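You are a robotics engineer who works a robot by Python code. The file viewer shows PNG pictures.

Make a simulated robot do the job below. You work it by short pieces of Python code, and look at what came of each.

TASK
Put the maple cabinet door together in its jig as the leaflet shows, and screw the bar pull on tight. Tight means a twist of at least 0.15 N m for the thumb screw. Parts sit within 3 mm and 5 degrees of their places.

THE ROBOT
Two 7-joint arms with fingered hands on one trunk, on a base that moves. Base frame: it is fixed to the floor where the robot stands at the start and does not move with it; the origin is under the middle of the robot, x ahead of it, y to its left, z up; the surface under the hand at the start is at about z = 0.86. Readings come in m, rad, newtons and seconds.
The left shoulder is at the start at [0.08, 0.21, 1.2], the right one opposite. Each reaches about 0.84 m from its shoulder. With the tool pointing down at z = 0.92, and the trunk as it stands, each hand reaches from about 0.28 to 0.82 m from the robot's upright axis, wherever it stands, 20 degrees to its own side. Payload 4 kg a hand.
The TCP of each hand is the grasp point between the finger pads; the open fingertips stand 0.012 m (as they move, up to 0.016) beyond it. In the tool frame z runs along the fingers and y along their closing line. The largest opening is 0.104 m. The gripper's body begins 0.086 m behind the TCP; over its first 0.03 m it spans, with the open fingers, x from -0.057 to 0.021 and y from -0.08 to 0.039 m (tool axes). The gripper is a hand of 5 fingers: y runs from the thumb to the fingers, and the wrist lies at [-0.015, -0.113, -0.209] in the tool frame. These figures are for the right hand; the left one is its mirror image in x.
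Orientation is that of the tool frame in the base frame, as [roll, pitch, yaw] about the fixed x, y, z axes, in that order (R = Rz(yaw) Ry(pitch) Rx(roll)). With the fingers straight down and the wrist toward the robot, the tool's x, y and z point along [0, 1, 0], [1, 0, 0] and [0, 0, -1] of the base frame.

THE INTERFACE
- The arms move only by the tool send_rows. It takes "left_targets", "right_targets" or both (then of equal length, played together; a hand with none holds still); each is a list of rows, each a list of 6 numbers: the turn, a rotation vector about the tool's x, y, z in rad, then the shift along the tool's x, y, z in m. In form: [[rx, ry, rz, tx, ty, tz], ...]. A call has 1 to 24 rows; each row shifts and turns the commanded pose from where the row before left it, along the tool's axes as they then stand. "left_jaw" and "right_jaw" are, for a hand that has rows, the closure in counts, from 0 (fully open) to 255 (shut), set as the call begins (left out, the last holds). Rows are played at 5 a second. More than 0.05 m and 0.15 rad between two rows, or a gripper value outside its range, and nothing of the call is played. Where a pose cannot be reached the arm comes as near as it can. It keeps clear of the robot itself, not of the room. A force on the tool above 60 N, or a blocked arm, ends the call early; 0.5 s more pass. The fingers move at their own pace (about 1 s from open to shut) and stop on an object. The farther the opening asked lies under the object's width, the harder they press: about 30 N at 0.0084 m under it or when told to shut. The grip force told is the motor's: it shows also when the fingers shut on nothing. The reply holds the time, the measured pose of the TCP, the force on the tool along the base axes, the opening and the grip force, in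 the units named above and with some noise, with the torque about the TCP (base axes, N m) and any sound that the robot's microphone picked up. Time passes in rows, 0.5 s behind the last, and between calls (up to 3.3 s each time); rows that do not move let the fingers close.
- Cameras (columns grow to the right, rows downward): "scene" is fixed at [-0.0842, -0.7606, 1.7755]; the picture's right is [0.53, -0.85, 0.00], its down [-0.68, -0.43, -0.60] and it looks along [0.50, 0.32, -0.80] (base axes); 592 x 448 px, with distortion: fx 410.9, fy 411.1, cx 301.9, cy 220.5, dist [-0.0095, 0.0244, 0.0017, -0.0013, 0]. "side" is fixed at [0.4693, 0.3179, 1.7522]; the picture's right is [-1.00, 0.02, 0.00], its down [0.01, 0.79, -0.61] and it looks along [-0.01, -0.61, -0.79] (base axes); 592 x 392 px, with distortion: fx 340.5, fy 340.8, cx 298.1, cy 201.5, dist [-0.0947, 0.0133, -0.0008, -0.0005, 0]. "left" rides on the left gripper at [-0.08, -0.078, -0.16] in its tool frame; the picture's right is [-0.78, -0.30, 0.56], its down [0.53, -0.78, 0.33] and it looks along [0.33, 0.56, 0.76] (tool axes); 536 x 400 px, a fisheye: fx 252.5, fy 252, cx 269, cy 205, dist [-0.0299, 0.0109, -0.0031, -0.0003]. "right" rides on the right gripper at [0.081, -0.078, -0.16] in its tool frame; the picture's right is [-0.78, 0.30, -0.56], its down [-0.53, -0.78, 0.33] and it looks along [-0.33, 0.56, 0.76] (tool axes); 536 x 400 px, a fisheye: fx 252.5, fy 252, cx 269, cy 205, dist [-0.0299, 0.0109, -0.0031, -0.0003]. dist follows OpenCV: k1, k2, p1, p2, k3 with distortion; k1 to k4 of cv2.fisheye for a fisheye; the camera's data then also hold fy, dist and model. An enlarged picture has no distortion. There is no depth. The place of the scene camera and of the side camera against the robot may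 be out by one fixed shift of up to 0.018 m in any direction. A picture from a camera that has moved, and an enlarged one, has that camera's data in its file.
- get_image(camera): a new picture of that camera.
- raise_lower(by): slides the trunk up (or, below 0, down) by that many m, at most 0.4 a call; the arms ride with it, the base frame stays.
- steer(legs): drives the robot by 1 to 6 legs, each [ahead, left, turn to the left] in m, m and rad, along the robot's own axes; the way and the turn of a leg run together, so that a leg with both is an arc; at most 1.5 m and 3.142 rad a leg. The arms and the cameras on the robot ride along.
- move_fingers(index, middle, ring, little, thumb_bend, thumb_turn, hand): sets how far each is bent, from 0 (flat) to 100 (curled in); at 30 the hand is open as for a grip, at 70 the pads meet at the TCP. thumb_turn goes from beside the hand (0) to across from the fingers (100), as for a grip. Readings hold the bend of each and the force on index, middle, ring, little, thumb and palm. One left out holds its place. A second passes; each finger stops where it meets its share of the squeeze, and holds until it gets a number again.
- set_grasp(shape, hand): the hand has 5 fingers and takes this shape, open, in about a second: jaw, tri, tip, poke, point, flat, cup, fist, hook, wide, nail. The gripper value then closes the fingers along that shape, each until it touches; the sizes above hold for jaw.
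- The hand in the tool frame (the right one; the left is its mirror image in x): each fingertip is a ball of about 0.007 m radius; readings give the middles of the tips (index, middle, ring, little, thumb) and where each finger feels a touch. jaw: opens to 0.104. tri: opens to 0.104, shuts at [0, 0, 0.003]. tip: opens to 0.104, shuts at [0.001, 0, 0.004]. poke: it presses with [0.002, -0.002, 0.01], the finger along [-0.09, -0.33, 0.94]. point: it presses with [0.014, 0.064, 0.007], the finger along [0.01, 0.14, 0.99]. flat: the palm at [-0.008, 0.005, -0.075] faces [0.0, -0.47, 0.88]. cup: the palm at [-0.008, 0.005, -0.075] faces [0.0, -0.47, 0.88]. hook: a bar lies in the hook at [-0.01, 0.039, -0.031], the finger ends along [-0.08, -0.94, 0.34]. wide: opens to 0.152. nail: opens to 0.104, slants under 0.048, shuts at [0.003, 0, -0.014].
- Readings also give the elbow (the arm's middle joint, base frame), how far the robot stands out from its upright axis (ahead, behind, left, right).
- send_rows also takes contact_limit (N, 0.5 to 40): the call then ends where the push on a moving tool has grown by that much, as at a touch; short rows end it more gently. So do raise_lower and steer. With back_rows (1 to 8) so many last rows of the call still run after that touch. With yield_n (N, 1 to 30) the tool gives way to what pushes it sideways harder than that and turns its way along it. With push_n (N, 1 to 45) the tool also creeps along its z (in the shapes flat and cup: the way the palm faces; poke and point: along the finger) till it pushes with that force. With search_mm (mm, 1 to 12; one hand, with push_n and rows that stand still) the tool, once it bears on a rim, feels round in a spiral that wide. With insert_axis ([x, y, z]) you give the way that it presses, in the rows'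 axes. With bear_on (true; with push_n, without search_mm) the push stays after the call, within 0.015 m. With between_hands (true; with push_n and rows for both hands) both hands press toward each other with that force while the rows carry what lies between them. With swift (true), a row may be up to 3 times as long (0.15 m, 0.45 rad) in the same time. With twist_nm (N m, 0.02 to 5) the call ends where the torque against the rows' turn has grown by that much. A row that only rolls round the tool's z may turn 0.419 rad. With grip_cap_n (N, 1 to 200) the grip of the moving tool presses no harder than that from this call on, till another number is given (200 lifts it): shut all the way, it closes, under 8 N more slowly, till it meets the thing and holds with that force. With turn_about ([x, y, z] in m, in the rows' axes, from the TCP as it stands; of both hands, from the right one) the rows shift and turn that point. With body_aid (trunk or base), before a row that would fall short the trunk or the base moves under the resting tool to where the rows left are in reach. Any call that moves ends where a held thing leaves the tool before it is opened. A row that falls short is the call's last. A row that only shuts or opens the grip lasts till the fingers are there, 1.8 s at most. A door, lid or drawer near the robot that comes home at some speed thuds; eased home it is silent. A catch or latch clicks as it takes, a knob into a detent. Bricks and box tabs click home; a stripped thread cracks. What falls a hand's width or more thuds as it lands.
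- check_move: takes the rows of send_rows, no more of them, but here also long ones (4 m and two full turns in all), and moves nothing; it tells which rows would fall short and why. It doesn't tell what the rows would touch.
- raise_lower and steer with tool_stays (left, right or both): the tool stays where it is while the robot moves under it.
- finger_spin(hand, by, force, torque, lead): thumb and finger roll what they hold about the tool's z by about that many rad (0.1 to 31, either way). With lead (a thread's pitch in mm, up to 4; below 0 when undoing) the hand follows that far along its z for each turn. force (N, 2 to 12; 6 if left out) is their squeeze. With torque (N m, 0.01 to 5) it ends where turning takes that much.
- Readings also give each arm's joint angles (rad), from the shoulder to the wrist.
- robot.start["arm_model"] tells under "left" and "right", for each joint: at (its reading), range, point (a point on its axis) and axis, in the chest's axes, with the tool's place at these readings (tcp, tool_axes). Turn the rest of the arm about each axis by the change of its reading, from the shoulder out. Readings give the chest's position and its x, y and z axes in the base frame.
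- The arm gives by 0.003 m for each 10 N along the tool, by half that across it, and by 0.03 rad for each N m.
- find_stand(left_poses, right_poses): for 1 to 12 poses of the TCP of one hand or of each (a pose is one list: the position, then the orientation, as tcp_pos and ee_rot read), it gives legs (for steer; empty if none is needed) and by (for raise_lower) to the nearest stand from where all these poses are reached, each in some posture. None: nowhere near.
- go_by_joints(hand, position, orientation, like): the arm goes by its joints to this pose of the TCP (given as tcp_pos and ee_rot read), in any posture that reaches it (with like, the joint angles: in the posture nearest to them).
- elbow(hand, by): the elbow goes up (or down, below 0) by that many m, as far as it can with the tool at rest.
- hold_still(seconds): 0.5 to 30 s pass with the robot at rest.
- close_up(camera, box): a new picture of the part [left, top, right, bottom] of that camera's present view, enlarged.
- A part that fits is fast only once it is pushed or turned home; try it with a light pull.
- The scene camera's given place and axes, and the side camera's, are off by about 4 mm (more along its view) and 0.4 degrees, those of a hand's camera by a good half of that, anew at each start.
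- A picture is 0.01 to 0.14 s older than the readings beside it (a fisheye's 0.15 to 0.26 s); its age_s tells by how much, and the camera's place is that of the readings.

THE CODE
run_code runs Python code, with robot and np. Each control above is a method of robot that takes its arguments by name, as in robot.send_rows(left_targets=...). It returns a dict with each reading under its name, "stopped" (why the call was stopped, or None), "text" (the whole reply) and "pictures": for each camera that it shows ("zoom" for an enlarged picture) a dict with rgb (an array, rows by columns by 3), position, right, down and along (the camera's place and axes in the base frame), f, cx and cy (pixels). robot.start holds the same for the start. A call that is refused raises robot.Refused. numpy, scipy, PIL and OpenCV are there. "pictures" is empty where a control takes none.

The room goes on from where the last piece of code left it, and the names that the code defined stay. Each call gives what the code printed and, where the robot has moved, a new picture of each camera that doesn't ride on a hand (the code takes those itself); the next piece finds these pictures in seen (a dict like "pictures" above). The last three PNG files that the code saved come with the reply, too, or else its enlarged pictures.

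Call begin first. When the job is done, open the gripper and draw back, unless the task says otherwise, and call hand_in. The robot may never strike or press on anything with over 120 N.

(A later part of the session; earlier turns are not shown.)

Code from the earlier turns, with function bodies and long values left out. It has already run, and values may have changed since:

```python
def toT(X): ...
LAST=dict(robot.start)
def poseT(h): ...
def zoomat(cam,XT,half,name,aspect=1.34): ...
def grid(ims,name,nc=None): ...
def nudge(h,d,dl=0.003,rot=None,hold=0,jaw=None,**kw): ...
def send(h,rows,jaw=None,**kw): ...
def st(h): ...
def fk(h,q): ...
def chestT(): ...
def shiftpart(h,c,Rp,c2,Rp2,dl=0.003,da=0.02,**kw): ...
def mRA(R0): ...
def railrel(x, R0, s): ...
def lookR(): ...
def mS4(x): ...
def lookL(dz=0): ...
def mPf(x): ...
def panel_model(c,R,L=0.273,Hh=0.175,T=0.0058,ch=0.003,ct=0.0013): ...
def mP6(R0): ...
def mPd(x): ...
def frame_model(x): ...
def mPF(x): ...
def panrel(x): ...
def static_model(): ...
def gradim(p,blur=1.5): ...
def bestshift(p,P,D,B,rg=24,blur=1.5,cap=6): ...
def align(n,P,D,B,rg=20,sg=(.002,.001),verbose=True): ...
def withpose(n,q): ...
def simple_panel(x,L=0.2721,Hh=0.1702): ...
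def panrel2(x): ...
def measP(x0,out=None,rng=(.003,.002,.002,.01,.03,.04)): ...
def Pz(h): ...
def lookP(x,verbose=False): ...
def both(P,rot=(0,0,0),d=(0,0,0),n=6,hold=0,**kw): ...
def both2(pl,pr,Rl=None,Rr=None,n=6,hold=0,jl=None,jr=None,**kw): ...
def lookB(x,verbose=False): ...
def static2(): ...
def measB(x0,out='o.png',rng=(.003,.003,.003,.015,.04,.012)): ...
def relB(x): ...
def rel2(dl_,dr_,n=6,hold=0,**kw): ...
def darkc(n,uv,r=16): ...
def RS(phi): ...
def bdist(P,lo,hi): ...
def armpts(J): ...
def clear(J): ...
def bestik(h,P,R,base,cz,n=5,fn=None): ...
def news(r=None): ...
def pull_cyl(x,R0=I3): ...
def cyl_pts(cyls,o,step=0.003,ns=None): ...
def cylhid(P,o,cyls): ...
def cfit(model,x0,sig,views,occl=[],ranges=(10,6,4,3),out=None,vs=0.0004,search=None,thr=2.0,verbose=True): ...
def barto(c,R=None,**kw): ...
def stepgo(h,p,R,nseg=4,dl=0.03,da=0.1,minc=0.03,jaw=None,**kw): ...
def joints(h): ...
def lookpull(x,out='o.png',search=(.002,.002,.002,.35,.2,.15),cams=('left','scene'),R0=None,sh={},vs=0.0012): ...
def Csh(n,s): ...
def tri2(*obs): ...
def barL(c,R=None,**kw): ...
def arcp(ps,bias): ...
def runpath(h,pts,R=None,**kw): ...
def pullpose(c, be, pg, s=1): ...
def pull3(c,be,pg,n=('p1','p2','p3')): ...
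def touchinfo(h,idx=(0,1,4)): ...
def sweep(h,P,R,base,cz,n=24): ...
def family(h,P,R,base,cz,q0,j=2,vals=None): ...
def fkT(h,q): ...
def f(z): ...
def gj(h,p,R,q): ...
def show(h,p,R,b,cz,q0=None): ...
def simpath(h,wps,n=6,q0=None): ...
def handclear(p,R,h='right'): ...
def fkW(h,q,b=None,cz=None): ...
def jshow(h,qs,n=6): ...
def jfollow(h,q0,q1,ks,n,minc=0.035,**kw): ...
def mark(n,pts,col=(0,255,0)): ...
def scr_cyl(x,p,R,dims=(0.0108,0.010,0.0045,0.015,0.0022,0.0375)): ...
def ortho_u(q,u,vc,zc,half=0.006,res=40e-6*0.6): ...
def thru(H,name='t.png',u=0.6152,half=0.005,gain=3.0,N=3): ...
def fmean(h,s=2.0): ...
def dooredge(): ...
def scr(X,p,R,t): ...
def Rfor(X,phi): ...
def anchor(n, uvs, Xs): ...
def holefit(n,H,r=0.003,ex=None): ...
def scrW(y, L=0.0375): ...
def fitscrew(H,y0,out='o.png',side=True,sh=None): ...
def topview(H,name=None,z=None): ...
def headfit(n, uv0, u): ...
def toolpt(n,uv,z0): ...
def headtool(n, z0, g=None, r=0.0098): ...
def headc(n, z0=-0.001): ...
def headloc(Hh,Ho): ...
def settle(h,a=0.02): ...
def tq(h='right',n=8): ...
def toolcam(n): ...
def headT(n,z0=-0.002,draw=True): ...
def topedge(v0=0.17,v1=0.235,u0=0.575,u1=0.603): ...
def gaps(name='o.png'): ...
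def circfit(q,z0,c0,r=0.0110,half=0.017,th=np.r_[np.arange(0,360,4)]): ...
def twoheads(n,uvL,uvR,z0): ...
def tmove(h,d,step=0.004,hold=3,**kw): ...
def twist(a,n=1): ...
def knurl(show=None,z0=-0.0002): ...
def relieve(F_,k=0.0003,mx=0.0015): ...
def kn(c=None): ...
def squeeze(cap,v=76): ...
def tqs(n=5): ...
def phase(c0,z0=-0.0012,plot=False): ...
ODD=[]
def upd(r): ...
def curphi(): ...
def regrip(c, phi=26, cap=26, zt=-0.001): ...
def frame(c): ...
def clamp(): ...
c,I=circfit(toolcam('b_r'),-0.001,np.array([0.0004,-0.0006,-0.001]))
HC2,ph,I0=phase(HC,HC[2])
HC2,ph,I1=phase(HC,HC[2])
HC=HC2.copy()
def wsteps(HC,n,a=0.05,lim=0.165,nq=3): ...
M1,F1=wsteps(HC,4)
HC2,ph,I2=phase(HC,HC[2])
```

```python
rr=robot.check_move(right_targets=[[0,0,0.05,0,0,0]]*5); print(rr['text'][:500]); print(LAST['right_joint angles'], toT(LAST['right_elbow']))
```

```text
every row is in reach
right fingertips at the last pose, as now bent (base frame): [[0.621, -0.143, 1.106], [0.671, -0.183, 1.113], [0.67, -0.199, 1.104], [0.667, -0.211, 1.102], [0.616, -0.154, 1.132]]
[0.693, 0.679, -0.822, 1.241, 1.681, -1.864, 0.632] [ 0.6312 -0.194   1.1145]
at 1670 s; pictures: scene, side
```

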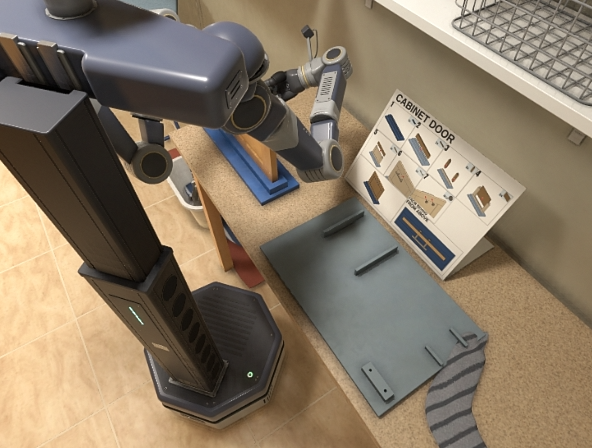

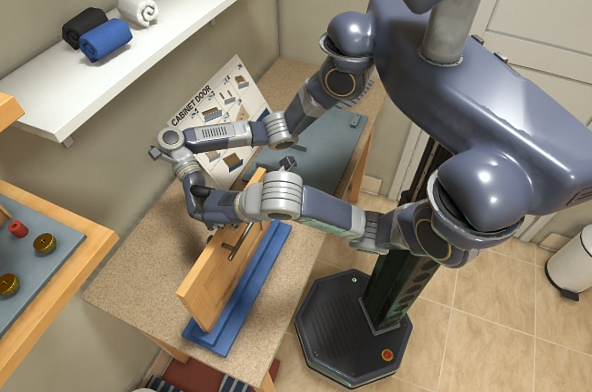

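```python
HC=HC2.copy()
M1,F1=wsteps(HC,4,a=0.045,lim=0.172,nq=4); touchinfo('right')
HC2,ph,I3=phase(HC,HC[2]); print(HC2,ph,curphi()); grid([I2,I3],'o.png'); print(topedge(0.25,0.31)); print(LAST['right_joint angles'], toT(LAST['right_elbow']))
```

```text
M [ 0.136 -0.026 -0.005] +- [0.009 0.004 0.01 ] F [ 0.68 -1.73  0.16] Fleft [-0.9   1.4   4.09] [23.1, 0.0, 0.0, 0.1, 22.0, 0.0]
   F tool [-1.1 -1.4 -0.7] tips [0.0013, 0.0127, 0.0031] [0.0063, -0.0164, 0.0027] turn 98.0
   phi 42.8 None
M [ 0.13  -0.007 -0.01 ] +- [0.005 0.007 0.01 ] F [ 1.28 -1.26 -0.2 ] Fleft [-1.49  1.34  4.24] [23.2, 0.0, 0.0, 0.0, 21.8, 0.0]
   F tool [-1.  -0.7 -1.3] tips [0.0013, 0.0127, 0.0031] [0.0063, -0.0164, 0.0027] turn 98.0
   phi 45.4 None
M [ 0.116 -0.038 -0.01 ] +- [0.005 0.009 0.007] F [-0.49 -0.6  -0.03] Fleft [0.14 1.36 3.88] [23.2, 0.0, 0.0, 0.0, 21.4, 0.0]
   F tool [-0.5 -0.4  0.5] tips [0.0013, 0.0127, 0.0031] [0.0063, -0.0164, 0.0027] turn 98.0
   phi 47.5 None
M [ 0.134 -0.03   0.   ] +- [0.01  0.004 0.004] F [-0.48 -0.1   0.08] Fleft [0.1  1.05 4.09] [23.3, 0.0, 0.0, 0.0, 21.1, 0.0]
   F tool [-0.  -0.1  0.5] tips [0.0013, 0.0127, 0.0031] [0.0063, -0.0164, 0.0027] turn 98.0
   phi 50.5 None
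0: tip [ 1.3 12.7  3.1] d [-0.2 -2.7  0.4] ang 8 | 4: tip [  6.3 -16.4   2.7] d [-0.7  4.9  0.7] ang 8 [23.3, 0.0, 0.0, 0.0, 21.1, 0.0]
[ 0.0032  0.0001 -0.001 ] [ 4.8 13.4] 50.523363666860455
0.59517
[0.721, 0.77, -0.951, 1.243, 1.717, -1.855, 0.791] [ 0.6555 -0.2028  1.1334]
at 1682 s; pictures: scene, side, k_r.png, o.png, e_d.png
```

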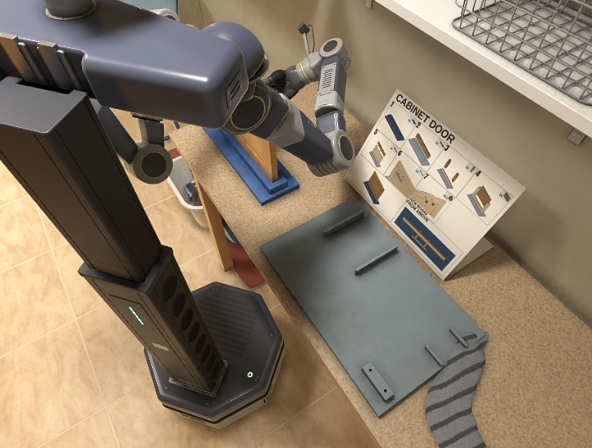

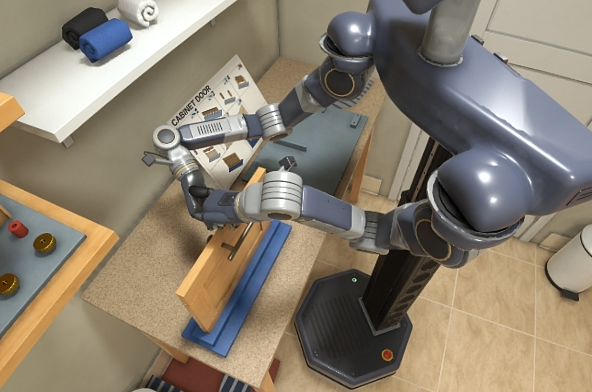

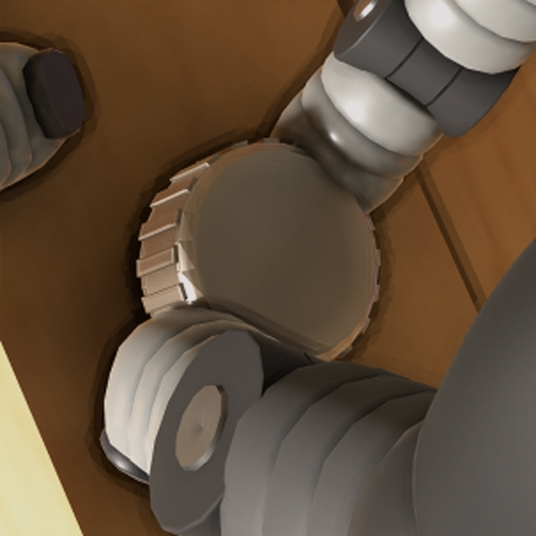

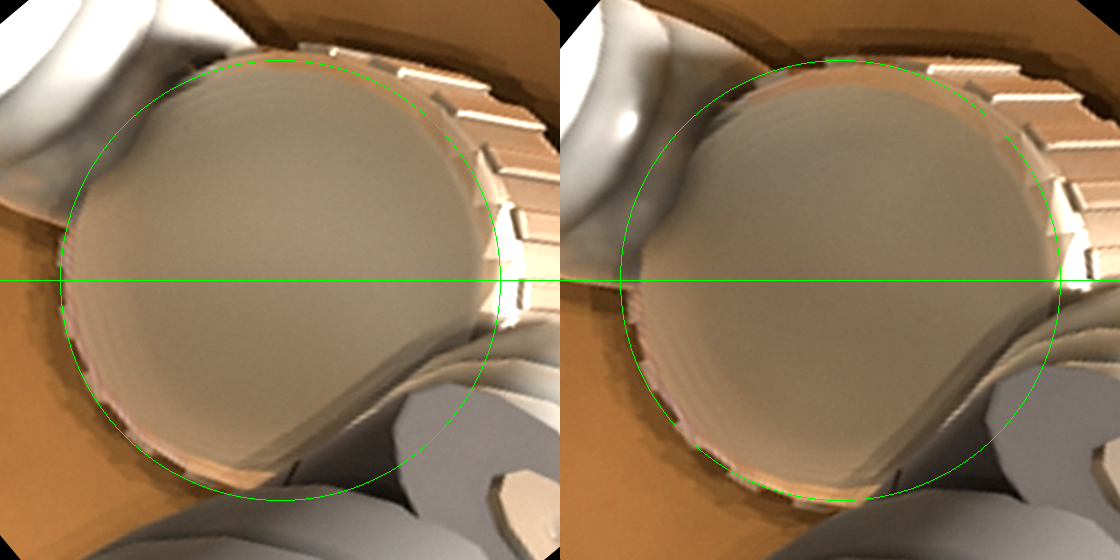

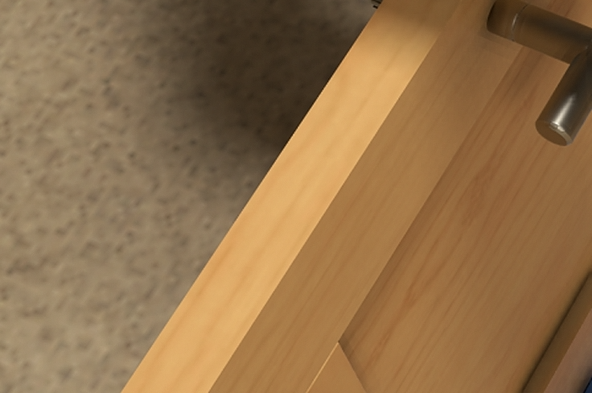

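```python
M1,F1=tqs(6)
upd(robot.move_fingers(hand='right',index=57,thumb_bend=58)); M0,F0=tqs(6); print(news() if False else ODD[-5:])
p,R=poseT('right'); zoomat('right',p+R@[0,-0.004,0.0],42,'b_r',1.0)
c,I=circfit(toolcam('b_r'),-0.001,np.array([0.0026,-0.0006,-0.001])); print(c,p+R@c); I.save('o.png')
```

```text
M [ 0.127 -0.03  -0.005] +- [0.005 0.007 0.009] F [-0.26  0.12 -0.1 ] Fleft [0.36 1.16 3.99] [23.3, 0.0, 0.0, 0.0, 20.9, 0.0]
   F tool [0.  0.2 0.3] tips [0.0013, 0.0127, 0.0031] [0.0063, -0.0164, 0.0027] turn 98.0
M [-0.001  0.005 -0.005] +- [0.009 0.004 0.005] F [-0.16  0.13  0.06] Fleft [-0.2   0.92  3.62] [0.0, 0.0, 0.0, 0.0, 0.1, 0.0]
   F tool [0.1 0.  0.2] tips [0.0053, 0.0252, 0.0034] [0.0031, -0.0245, 0.0036] turn 99.0
[(1574.8, 'stopped in row 4 (right hand): the held thing left the tool; the commanded pose is now the measured one'), (1640.9, 'fingers rolled: 1.012'), (1640.9, 'strokes: 2'), (1640.9, 'stopped: the twist at the wrist rose to the torque asked for')]
[ 0.0031  0.0001 -0.001 ] [0.6289 0.1197 1.1185]
at 1689 s; pictures: scene, side, b_r.png, o.png
```

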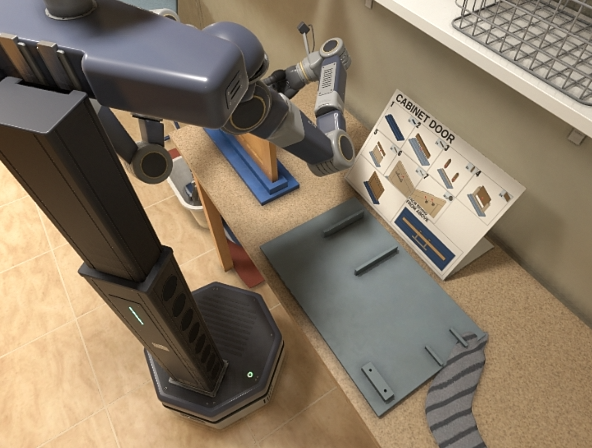

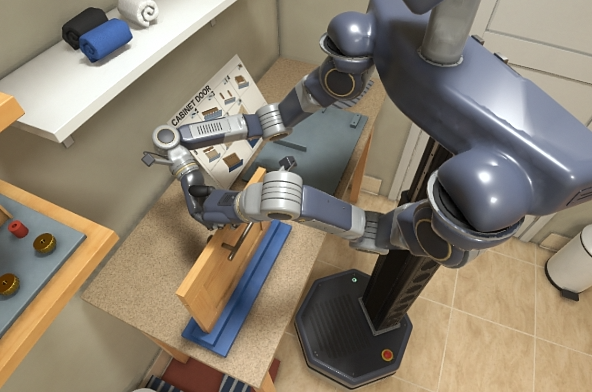

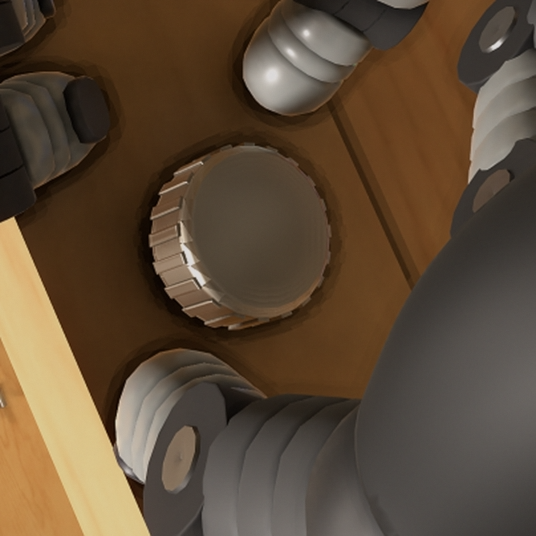

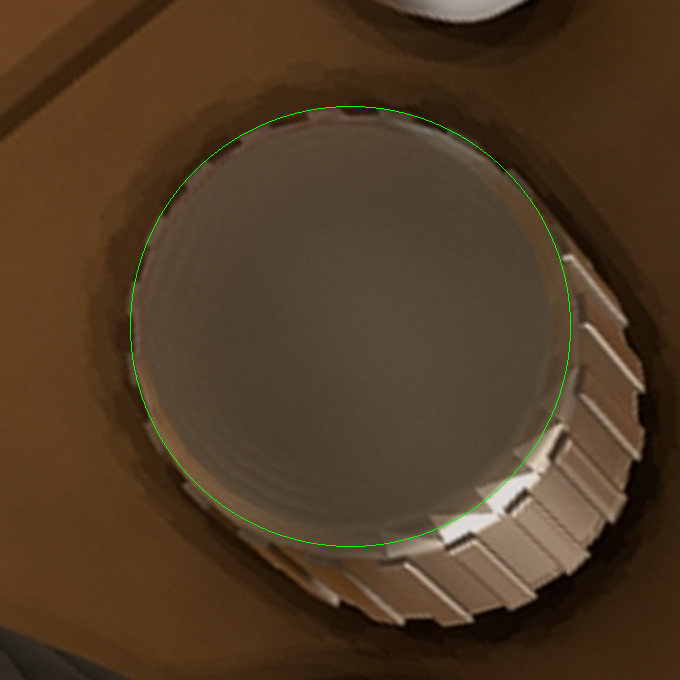

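```python
HC=regrip(c); print(HC); M0,F0=tqs(3); touchinfo('right')
HC2,ph,I0=phase(HC,HC[2]); print(HC2,ph)
r=send('right',[[0,0,0.025,-0.0004,0,0]]*2+[[0.]*6]*2); M1,F1=tqs(3); touchinfo('right')
if M1[0]<0.12:
    upd(robot.move_fingers(hand='right',thumb_turn=98)); M1,F1=tqs(5); touchinfo('right')
HC2,ph,I1=phase(HC,HC[2]); print(HC2,ph,curphi()); grid([I0,I1],'o.png'); print(topedge(0.25,0.31))
```

```text
centre [-0.0004 -0.001  -0.001 ] phi 26 u 0.6257
[-0.0004 -0.001  -0.001 ]
M [-0.007  0.015  0.013] +- [0.001 0.013 0.007] F [-0.69 -1.4   0.7 ] Fleft [0.4  1.34 3.52] [23.1, 0.0, 0.0, 0.0, 24.3, 0.0]
   F tool [ 0.  -1.6  0.7] tips [0.0004, 0.0129, 0.0041] [-0.0004, -0.0167, 0.0024] turn 100.0
0: tip [ 0.4 12.9  4.1] d [-0.1 -2.9 -0.3] ang -6 | 4: tip [ -0.4 -16.7   2.4] d [0.2 4.4 0.5] ang 6 [23.1, 0.0, 0.0, 0.0, 24.3, 0.0]
[-0.0005 -0.0008 -0.001 ] [13.2  7.1]
M [-0.012 -0.006  0.013] +- [0.006 0.021 0.012] F [-0.62 -2.27  1.7 ] Fleft [0.42 1.74 3.47] [22.4, 0.0, 0.0, 0.0, 25.6, 0.1]
   F tool [ 0.4 -2.8  0.6] tips [0.0004, 0.0129, 0.0041] [-0.0004, -0.0167, 0.0024] turn 100.0
0: tip [ 0.4 12.9  4.1] d [ 0.3 -3.4  0.2] ang 3 | 4: tip [ -0.4 -16.7   2.4] d [ 0.6  4.5 -0.4] ang -5 [22.4, 0.0, 0.0, 0.0, 25.6, 0.1]
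M [ 0.132 -0.006 -0.01 ] +- [0.007 0.011 0.008] F [-0.56  0.11 -0.19] Fleft [0.22 0.9  3.54] [22.6, 0.0, 0.0, 0.1, 21.0, 0.0]
   F tool [-0.1  0.2  0.6] tips [0.0006, 0.0123, 0.0025] [0.0049, -0.0172, 0.0024] turn 99.0
0: tip [ 0.6 12.3  2.5] d [-0.2 -3.6 -0.2] ang -3 | 4: tip [  4.9 -17.2   2.4] d [-0.9  3.9  0.9] ang 13 [22.6, 0.0, 0.0, 0.1, 21.0, 0.0]
[ 0.0007 -0.0019 -0.001 ] [0.1 7. ] 28.52160715114173
0.59515
at 1704 s; pictures: scene, side, k_r.png, o.png, e_d.png
```

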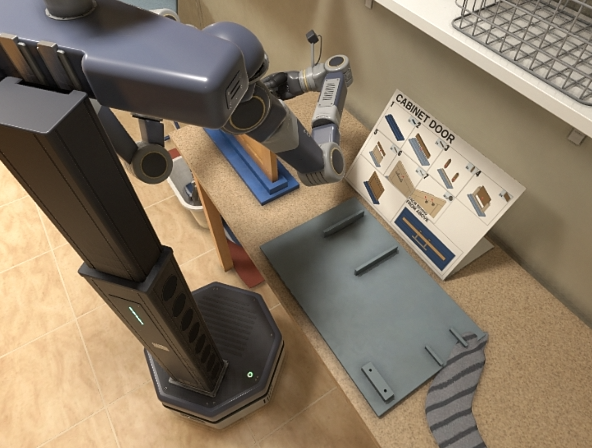

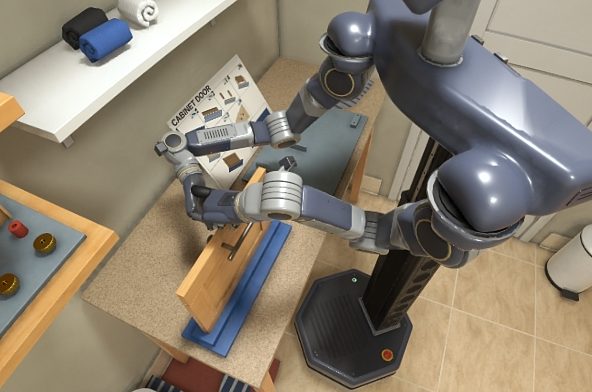

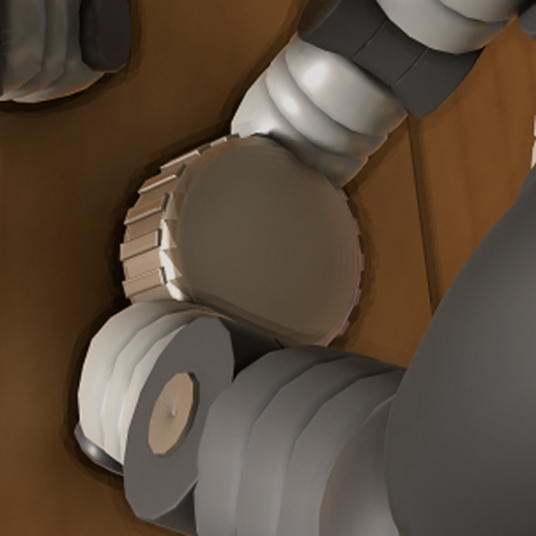

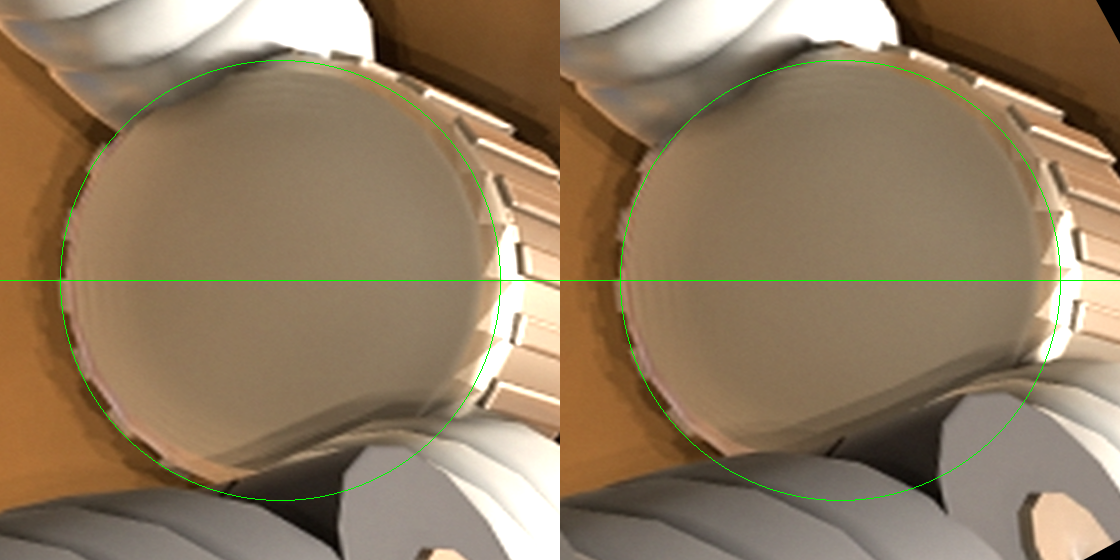

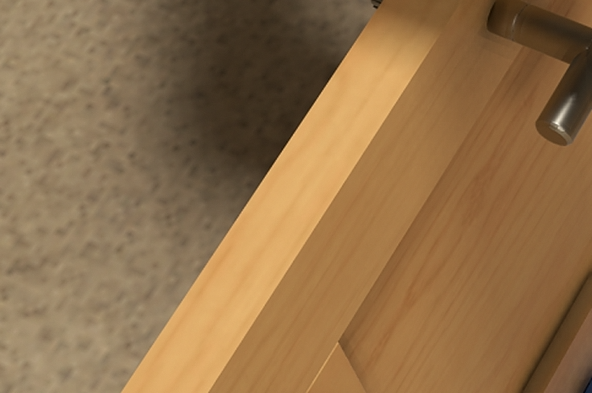

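```python
HC=np.array([0.0008,-0.0015,-0.001])
M1,F1=wsteps(HC,5,a=0.045,lim=0.172,nq=4); touchinfo('right')
HC2,ph,I3=phase(HC,HC[2]); print(HC2,ph,curphi()); grid([I1,I3],'o.png'); print(topedge(0.25,0.31)); print(ODD[-2:])
```

```text
M [ 0.129 -0.013  0.008] +- [0.008 0.01  0.005] F [-1.14 -1.17  0.07] Fleft [0.62 1.43 3.84] [22.2, 0.0, 0.1, 0.0, 21.5, 0.1]
   F tool [-0.5 -1.   1.1] tips [0.0006, 0.0123, 0.0025] [0.0049, -0.0172, 0.0024] turn 99.0
   phi 31.0 None
M [ 0.16  -0.032 -0.008] +- [0.013 0.003 0.005] F [-1.63 -1.1   0.08] Fleft [0.97 1.38 3.8 ] [22.1, 0.1, 0.0, 0.0, 21.2, 0.0]
   F tool [-0.5 -1.   1.6] tips [0.0006, 0.0123, 0.0025] [0.0049, -0.0172, 0.0024] turn 99.0
   phi 33.6 None
M [ 0.148 -0.018  0.   ] +- [0.009 0.013 0.011] F [-0.69 -0.05  0.12] Fleft [0.44 1.02 3.8 ] [22.4, 0.0, 0.1, 0.0, 21.0, 0.0]
   F tool [ 0.1 -0.1  0.7] tips [0.0006, 0.0123, 0.0025] [0.0049, -0.0172, 0.0024] turn 99.0
   phi 36.2 None
M [ 0.159 -0.024  0.008] +- [0.013 0.003 0.004] F [-0.8   0.17 -0.01] Fleft [0.27 1.   3.78] [22.8, 0.1, 0.0, 0.0, 21.0, 0.1]
   F tool [0.1 0.1 0.8] tips [0.0006, 0.0123, 0.0025] [0.0049, -0.0172, 0.0024] turn 99.0
   phi 38.8 None
M [ 0.158 -0.01  -0.035] +- [0.005 0.008 0.008] F [-0.76  0.74 -0.12] Fleft [0.36 0.64 3.61] [23.2, 0.2, 0.1, 0.1, 21.0, 0.0]
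   F tool [0.4 0.6 0.8] tips [0.001, 0.0132, 0.0031] [0.0049, -0.0172, 0.0024] turn 99.0
   phi 41.4 None
0: tip [ 1.  13.2  3.1] d [-0.2 -4.2  0. ] ang 0 | 4: tip [  4.9 -17.2   2.4] d [0.5 5.4 0.2] ang 2 [23.2, 0.2, 0.1, 0.1, 21.0, 0.0]
[ 0.0007 -0.0016 -0.001 ] [9.6 3.6] 41.35568967087309
0.59517
[(1640.9, 'strokes: 2'), (1640.9, 'stopped: the twist at the wrist rose to the torque asked for')]
at 1719 s; pictures: scene, side, k_r.png, o.png, e_d.png
```

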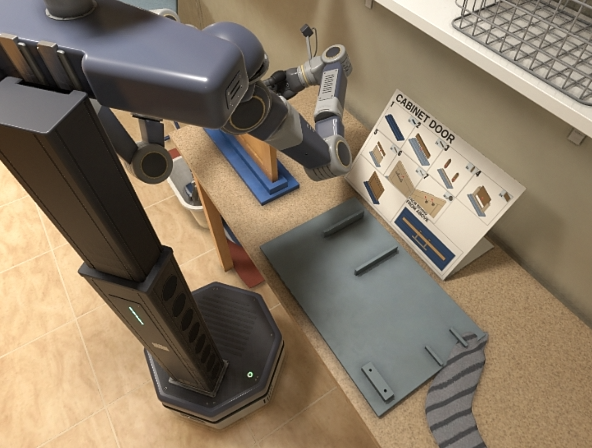

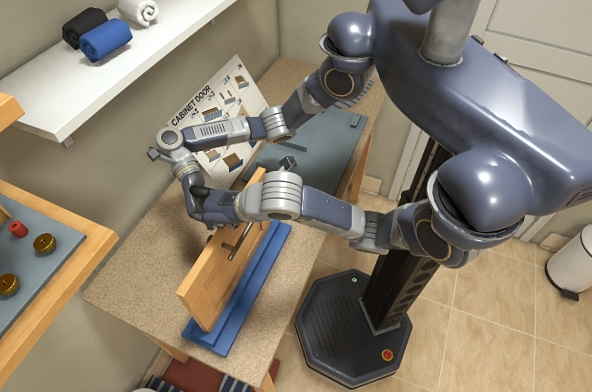

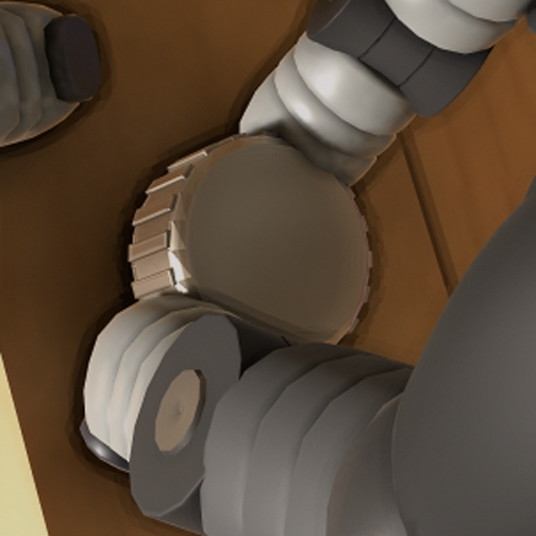

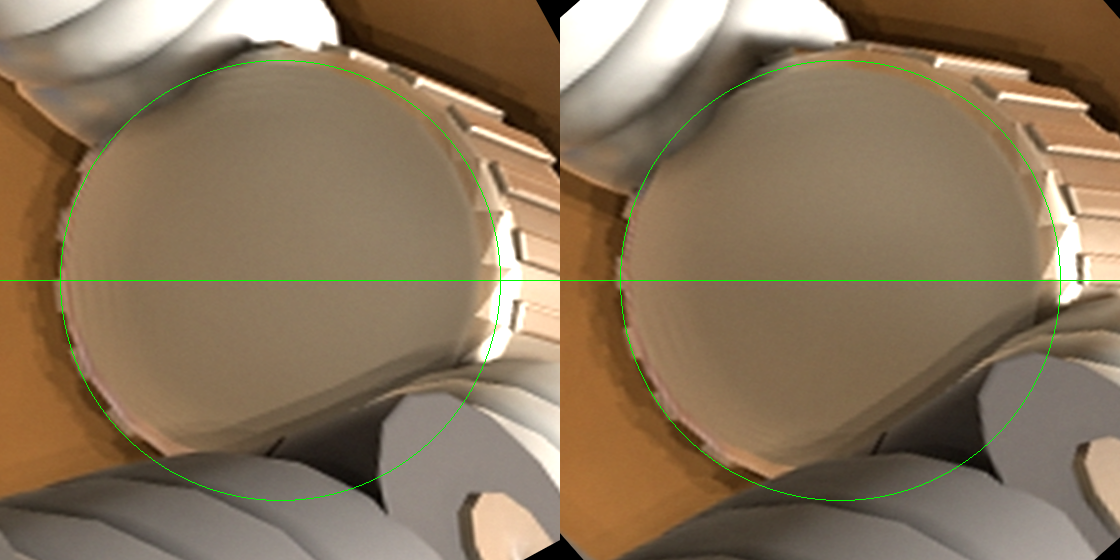

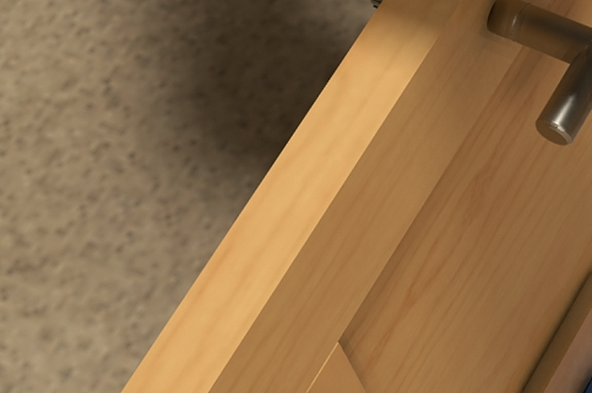

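```python
M1,F1=wsteps(HC,4,a=0.045,lim=0.180,nq=5); touchinfo('right')
HC2,ph,I4=phase(HC,HC[2]); print(HC2,ph,curphi()); grid([I3,I4],'o.png'); print(topedge(0.25,0.31)); print(ODD[-2:])
```

```text
M [ 0.159 -0.02   0.008] +- [0.008 0.007 0.008] F [-1.54 -0.76  0.  ] Fleft [0.91 0.97 3.97] [23.0, 0.1, 0.0, 0.1, 21.4, 0.0]
   F tool [-0.5 -0.6  1.5] tips [0.0003, 0.0119, 0.003] [0.0049, -0.0172, 0.0024] turn 99.0
   phi 44.0 None
M [ 0.172 -0.03  -0.006] +- [0.003 0.002 0.005] F [-1.6   0.31 -0.04] Fleft [1.19 0.3  3.81] [23.3, 0.0, 0.1, 0.0, 21.2, 0.1]
   F tool [0.2 0.2 1.6] tips [0.0009, 0.0128, 0.0029] [0.0049, -0.0172, 0.0024] turn 99.0
   phi 46.6 None
M [ 0.17  -0.035 -0.004] +- [0.009 0.003 0.009] F [-1.1  0.6  0. ] Fleft [0.67 0.19 3.82] [23.5, 0.1, 0.1, 0.1, 21.2, 0.0]
   F tool [0.5 0.4 1.1] tips [0.0009, 0.0128, 0.0029] [0.0049, -0.0172, 0.0024] turn 99.0
   phi 49.1 None
M [ 0.162 -0.038 -0.014] +- [0.004 0.01  0.008] F [-0.98  0.91 -0.05] Fleft [ 0.65 -0.14  3.78] [23.8, 0.0, 0.1, 0.0, 21.0, 0.0]
   F tool [0.7 0.6 1. ] tips [0.0009, 0.0128, 0.0029] [0.0049, -0.0172, 0.0024] turn 99.0
   phi 51.7 None
0: tip [ 0.9 12.8  2.9] d [ 0.8 -4.2 -0.7] ang -9 | 4: tip [  4.9 -17.2   2.4] d [0.5 5.5 1.4] ang 14 [23.8, 0.0, 0.1, 0.0, 21.0, 0.0]
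[ 0.0007 -0.0013 -0.001 ] [12.6 15.1] 51.66903390016289
0.59497
[(1640.9, 'strokes: 2'), (1640.9, 'stopped: the twist at the wrist rose to the torque asked for')]
at 1732 s; pictures: scene, side, k_r.png, o.png, e_d.png
```

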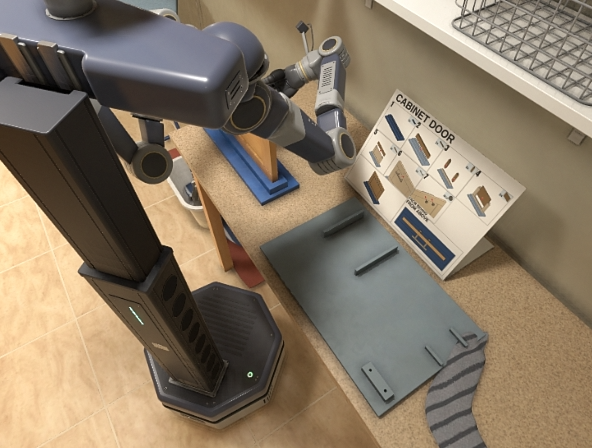

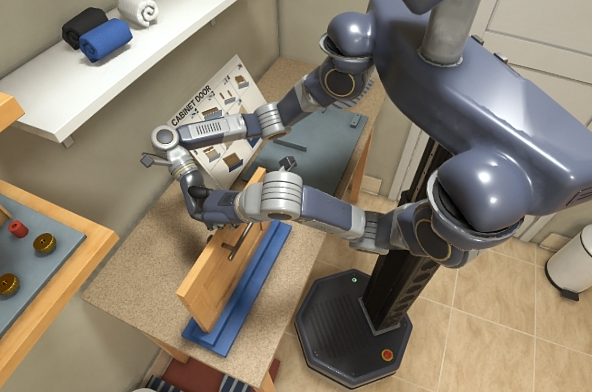

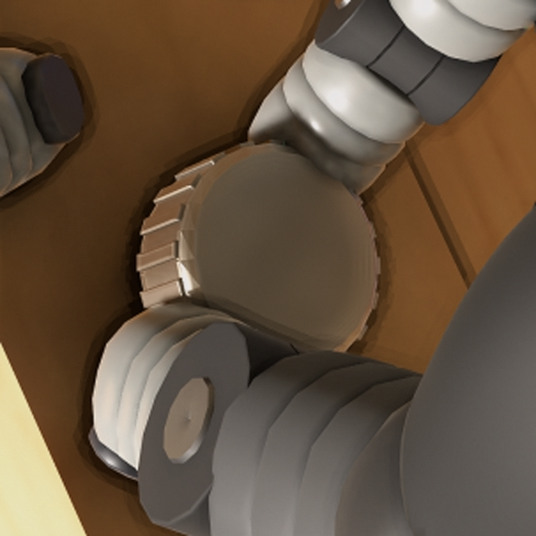

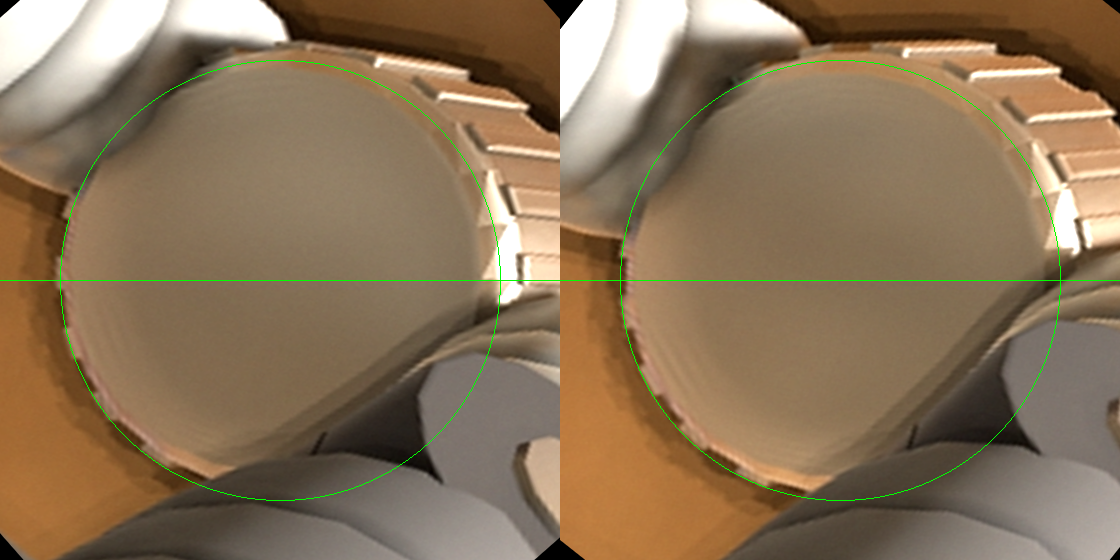

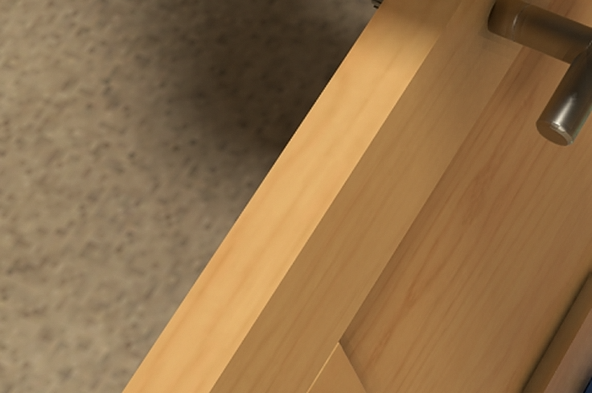

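```python
M1,F1=tqs(8)
upd(robot.move_fingers(hand='right',index=57,thumb_bend=58)); M0,F0=tqs(4)
p,R=poseT('right'); zoomat('right',p+R@[0,-0.004,0.0],42,'b_r',1.0)
c,I=circfit(toolcam('b_r'),-0.001,np.array([0.0007,-0.001,-0.001])); print(c,p+R@c)
HC=regrip(c); print(HC); M0,F0=tqs(3); touchinfo('right')
HC2,ph,I0=phase(HC,HC[2]); print(HC2,ph)
r=send('right',[[0,0,0.025,-0.0004,0,0]]*2+[[0.]*6]*2); M1,F1=tqs(3); touchinfo('right')
if M1[0]<0.08:
    upd(robot.move_fingers(hand='right',thumb_turn=98)); M1,F1=tqs(5); touchinfo('right')
HC2,ph,I1=phase(HC,HC[2]); print(HC2,ph,curphi()); grid([I0,I1],'o.png'); print(topedge(0.25,0.31))
```

```text
M [ 0.154 -0.047 -0.016] +- [0.009 0.005 0.01 ] F [-1.22  0.62 -0.03] Fleft [0.76 0.12 3.82] [23.8, 0.0, 0.1, 0.0, 20.9, 0.1]
   F tool [0.5 0.4 1.2] tips [0.0009, 0.0128, 0.0029] [0.0059, -0.0167, 0.0033] turn 99.0
M [-0.003  0.012  0.01 ] +- [0.005 0.017 0.009] F [-0.15 -0.02  0.13] Fleft [-0.12 -0.05  3.93] [0.0, 0.0, 0.1, 0.0, 0.0, 0.0]
   F tool [ 0.1 -0.1  0.2] tips [0.0058, 0.0252, 0.0032] [0.0035, -0.0262, 0.0026] turn 99.0
[ 0.0013 -0.0006 -0.001 ] [0.6302 0.119  1.1184]
centre [ 0.0011 -0.0009 -0.001 ] phi 26 u 0.628
[ 0.0011 -0.0009 -0.001 ]
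M [ 0.01  -0.021 -0.017] +- [0.001 0.002 0.011] F [-0.34 -1.62 -0.02] Fleft [0.18 0.59 3.81] [23.9, 0.0, 0.0, 0.0, 24.4, 0.0]
   F tool [-0.7 -1.4  0.3] tips [0.0006, 0.013, 0.003] [-0.0003, -0.0157, 0.003] turn 100.0
0: tip [ 0.6 13.   3. ] d [ 0.4 -3.3  1. ] ang 17 | 4: tip [ -0.3 -15.7   3. ] d [1.5 3.6 0.2] ang 3 [23.9, 0.0, 0.0, 0.0, 24.4, 0.0]
[ 0.0014 -0.0012 -0.001 ] [2.2 9.6]
M [ 0.048 -0.    -0.003] +- [0.004 0.009 0.003] F [ 0.17 -2.98  0.41] Fleft [-0.59  1.53  3.65] [22.7, 0.0, 0.0, 0.1, 25.5, 0.0]
   F tool [-1.1 -2.8 -0.2] tips [0.0006, 0.013, 0.003] [-0.0015, -0.0177, 0.0028] turn 100.0
0: tip [ 0.6 13.   3. ] d [ 1.1 -3.5  0.9] ang 14 | 4: tip [ -1.5 -17.7   2.8] d [1.  5.1 0.8] ang 9 [22.7, 0.0, 0.0, 0.1, 25.5, 0.0]
M [-0.033 -0.019  0.01 ] +- [0.013 0.009 0.007] F [-1.99  6.95 -7.75] Fleft [ 0.96 -5.67  4.89] [11.4, 0.0, 0.0, 0.1, 0.0, 0.0]
   F tool [-3.3  9.9  2. ] tips [0.0019, 0.0064, 0.0021] [0.0142, 0.0135, -0.0105] turn 100.0
0: tip [1.9 6.4 2.1] d [ 1.3 -4.2 -1.2] ang -16 [11.4, 0.0, 0.0, 0.1, 0.0, 0.0]
[-0.0006 -0.0031 -0.001 ] [16.2 15.4] 29.49564757420556
0.59595
at 1755 s; pictures: scene, side, k_r.png, o.png, e_d.png
```

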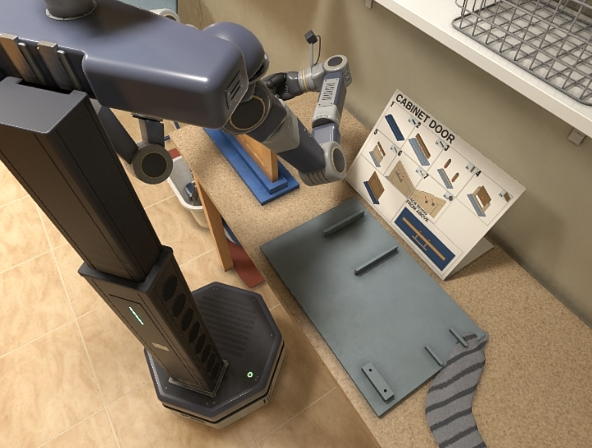

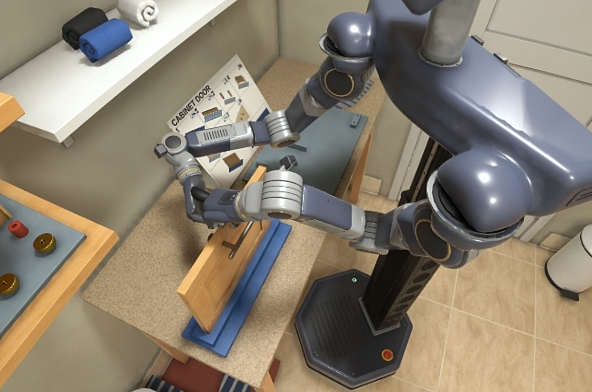

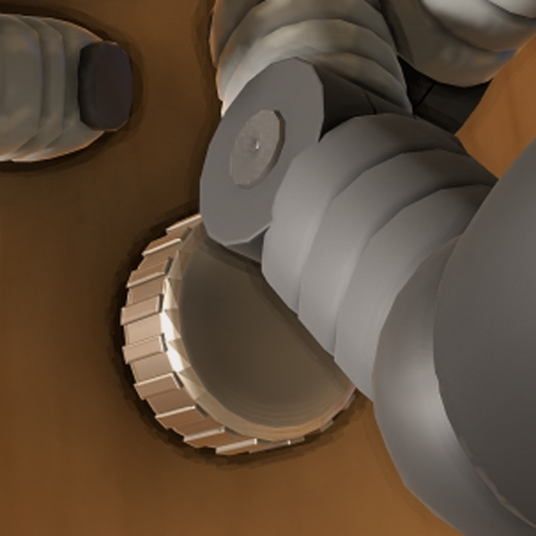

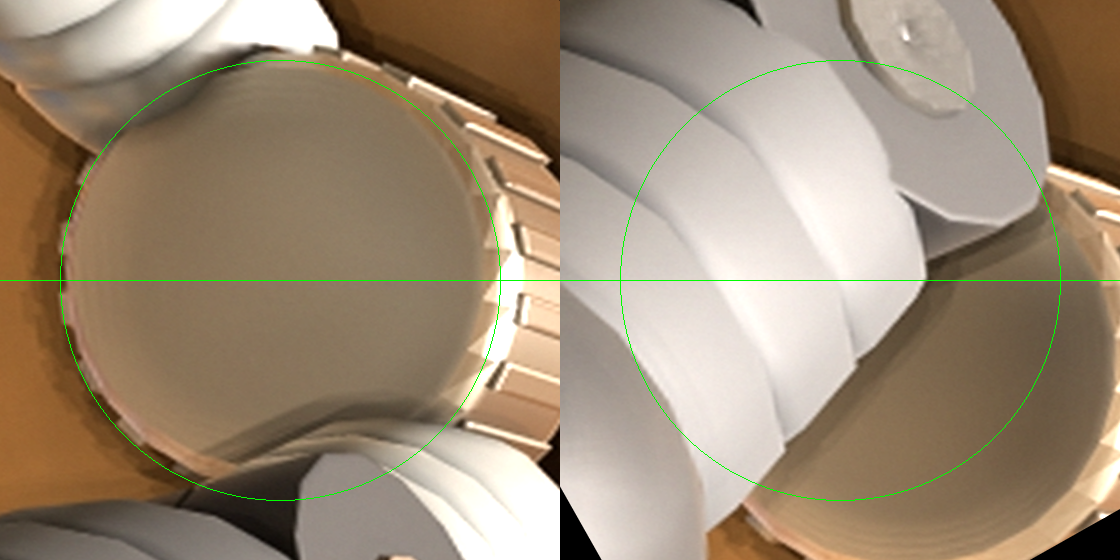

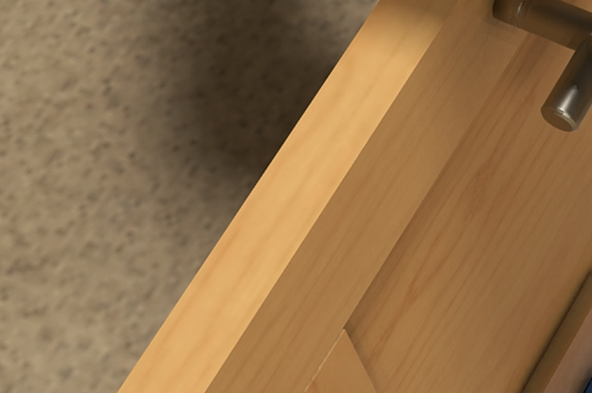

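```python
upd(robot.move_fingers(hand='right',index=56)); print(fmean('left',1)); touchinfo('right')
r=tmove('right',(0,0,-0.018),step=0.004); print(r['stopped'])
r=send('right',[[0.]*6]*6,jaw=182,grip_cap_n=8); print(fmean('left',1)); st('right'); st('left'); print(ODD[-3:])
print(topedge(0.25,0.31))
```

```text
(array([-0.14, -0.49,  3.39]), array([-0.28, -0.11, -0.23]))
0: tip [ 6.7 26.3  3.3] d [ -3.5 -24.1  -2.4] ang -6 [0.0, 0.0, 0.0, 0.1, 0.0, 0.0]
None
(array([-0.06, -0.83,  3.6 ]), array([-0.06,  0.13, -0.17]))
R [0.6454 0.119  1.1174] y [-0.002  0.873 -0.487] z [-1.    -0.001  0.003] F [ 0.4 -0.1  0.1] M [ 0.01 -0.03 -0.01] op 0.0276 g 0.1 [0.0, 0.1, 0.0, 0.0, 0.1, 0.0] 
L [0.6034 0.1506 1.1366] y [ 0.985 -0.006  0.175] z [ 0.175 -0.006 -0.985] F [ 0.  -0.1  4. ] M [-0.03  0.02  0.  ] op 0.0145 g 23.7 [12.2, 11.6, 0.0, 0.1, 23.9, 0.1] 
[(1640.9, 'fingers rolled: 1.012'), (1640.9, 'strokes: 2'), (1640.9, 'stopped: the twist at the wrist rose to the torque asked for')]
0.59485
at 1762 s; pictures: scene, side, e_d.png
```

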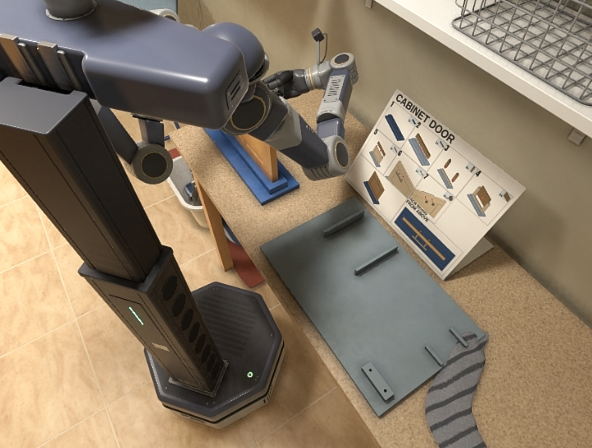

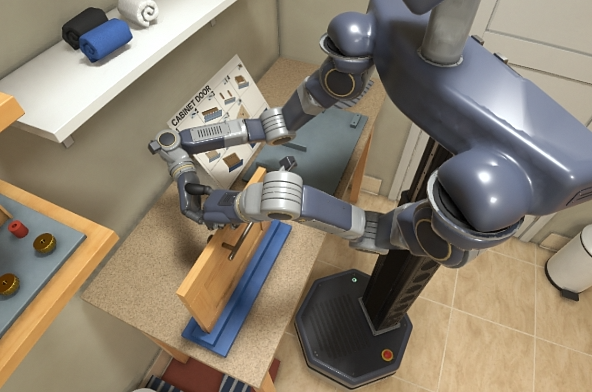

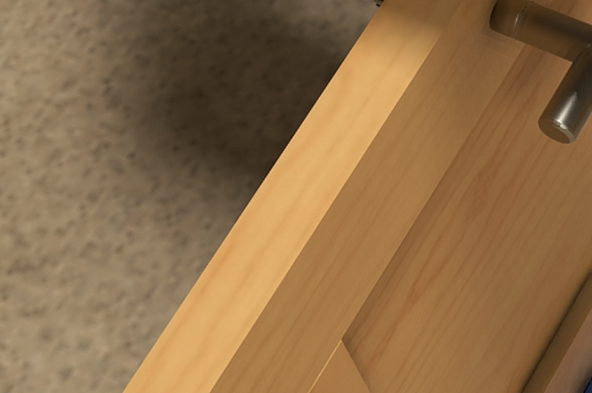

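```python
nudge('left',(0,0,-0.0011),dl=0.002,hold=2); print(fmean('left',1))
upd(robot.set_grasp(shape='tip',hand='right')); r=send('right',[[0.]*6]*6,jaw=182,grip_cap_n=8); st('right'); print(LAST['right_fingertips'],LAST['right_bend'])
p,R=poseT('right'); zoomat('right',p+R@[0,-0.004,0.017],42,'b_r',1.0)
c,I=circfit(toolcam('b_r'),0.017,np.array([0.001,-0.001,0.017])); print(c,p+R@c); I.save('o.png')
```

```text
(array([-0.45, -0.18,  5.68]), array([0.11, 0.17, 0.04]))
R [0.6452 0.1191 1.1175] y [-0.002  0.873 -0.487] z [-1.    -0.002  0.001] F [-0.5 -0.4 -0.5] M [-0.01 -0.03  0.01] op 0.0292 g 0.2 [0.0, 0.1, 0.0, 0.0, 0.0, 0.0] 
[[0.0001, 0.022, 0.0039], [-0.0089, -0.0039, -0.0467], [-0.0248, -0.0071, -0.0555], [-0.0363, -0.0086, -0.0612], [0.0001, -0.0231, 0.0033]] [58.0, 93.0, 95.0, 96.0, 59.0, 100.0]
[ 0.0003 -0.0018  0.017 ] [0.6282 0.1176 1.1187]
at 1768 s; pictures: scene, side, b_r.png, o.png
```

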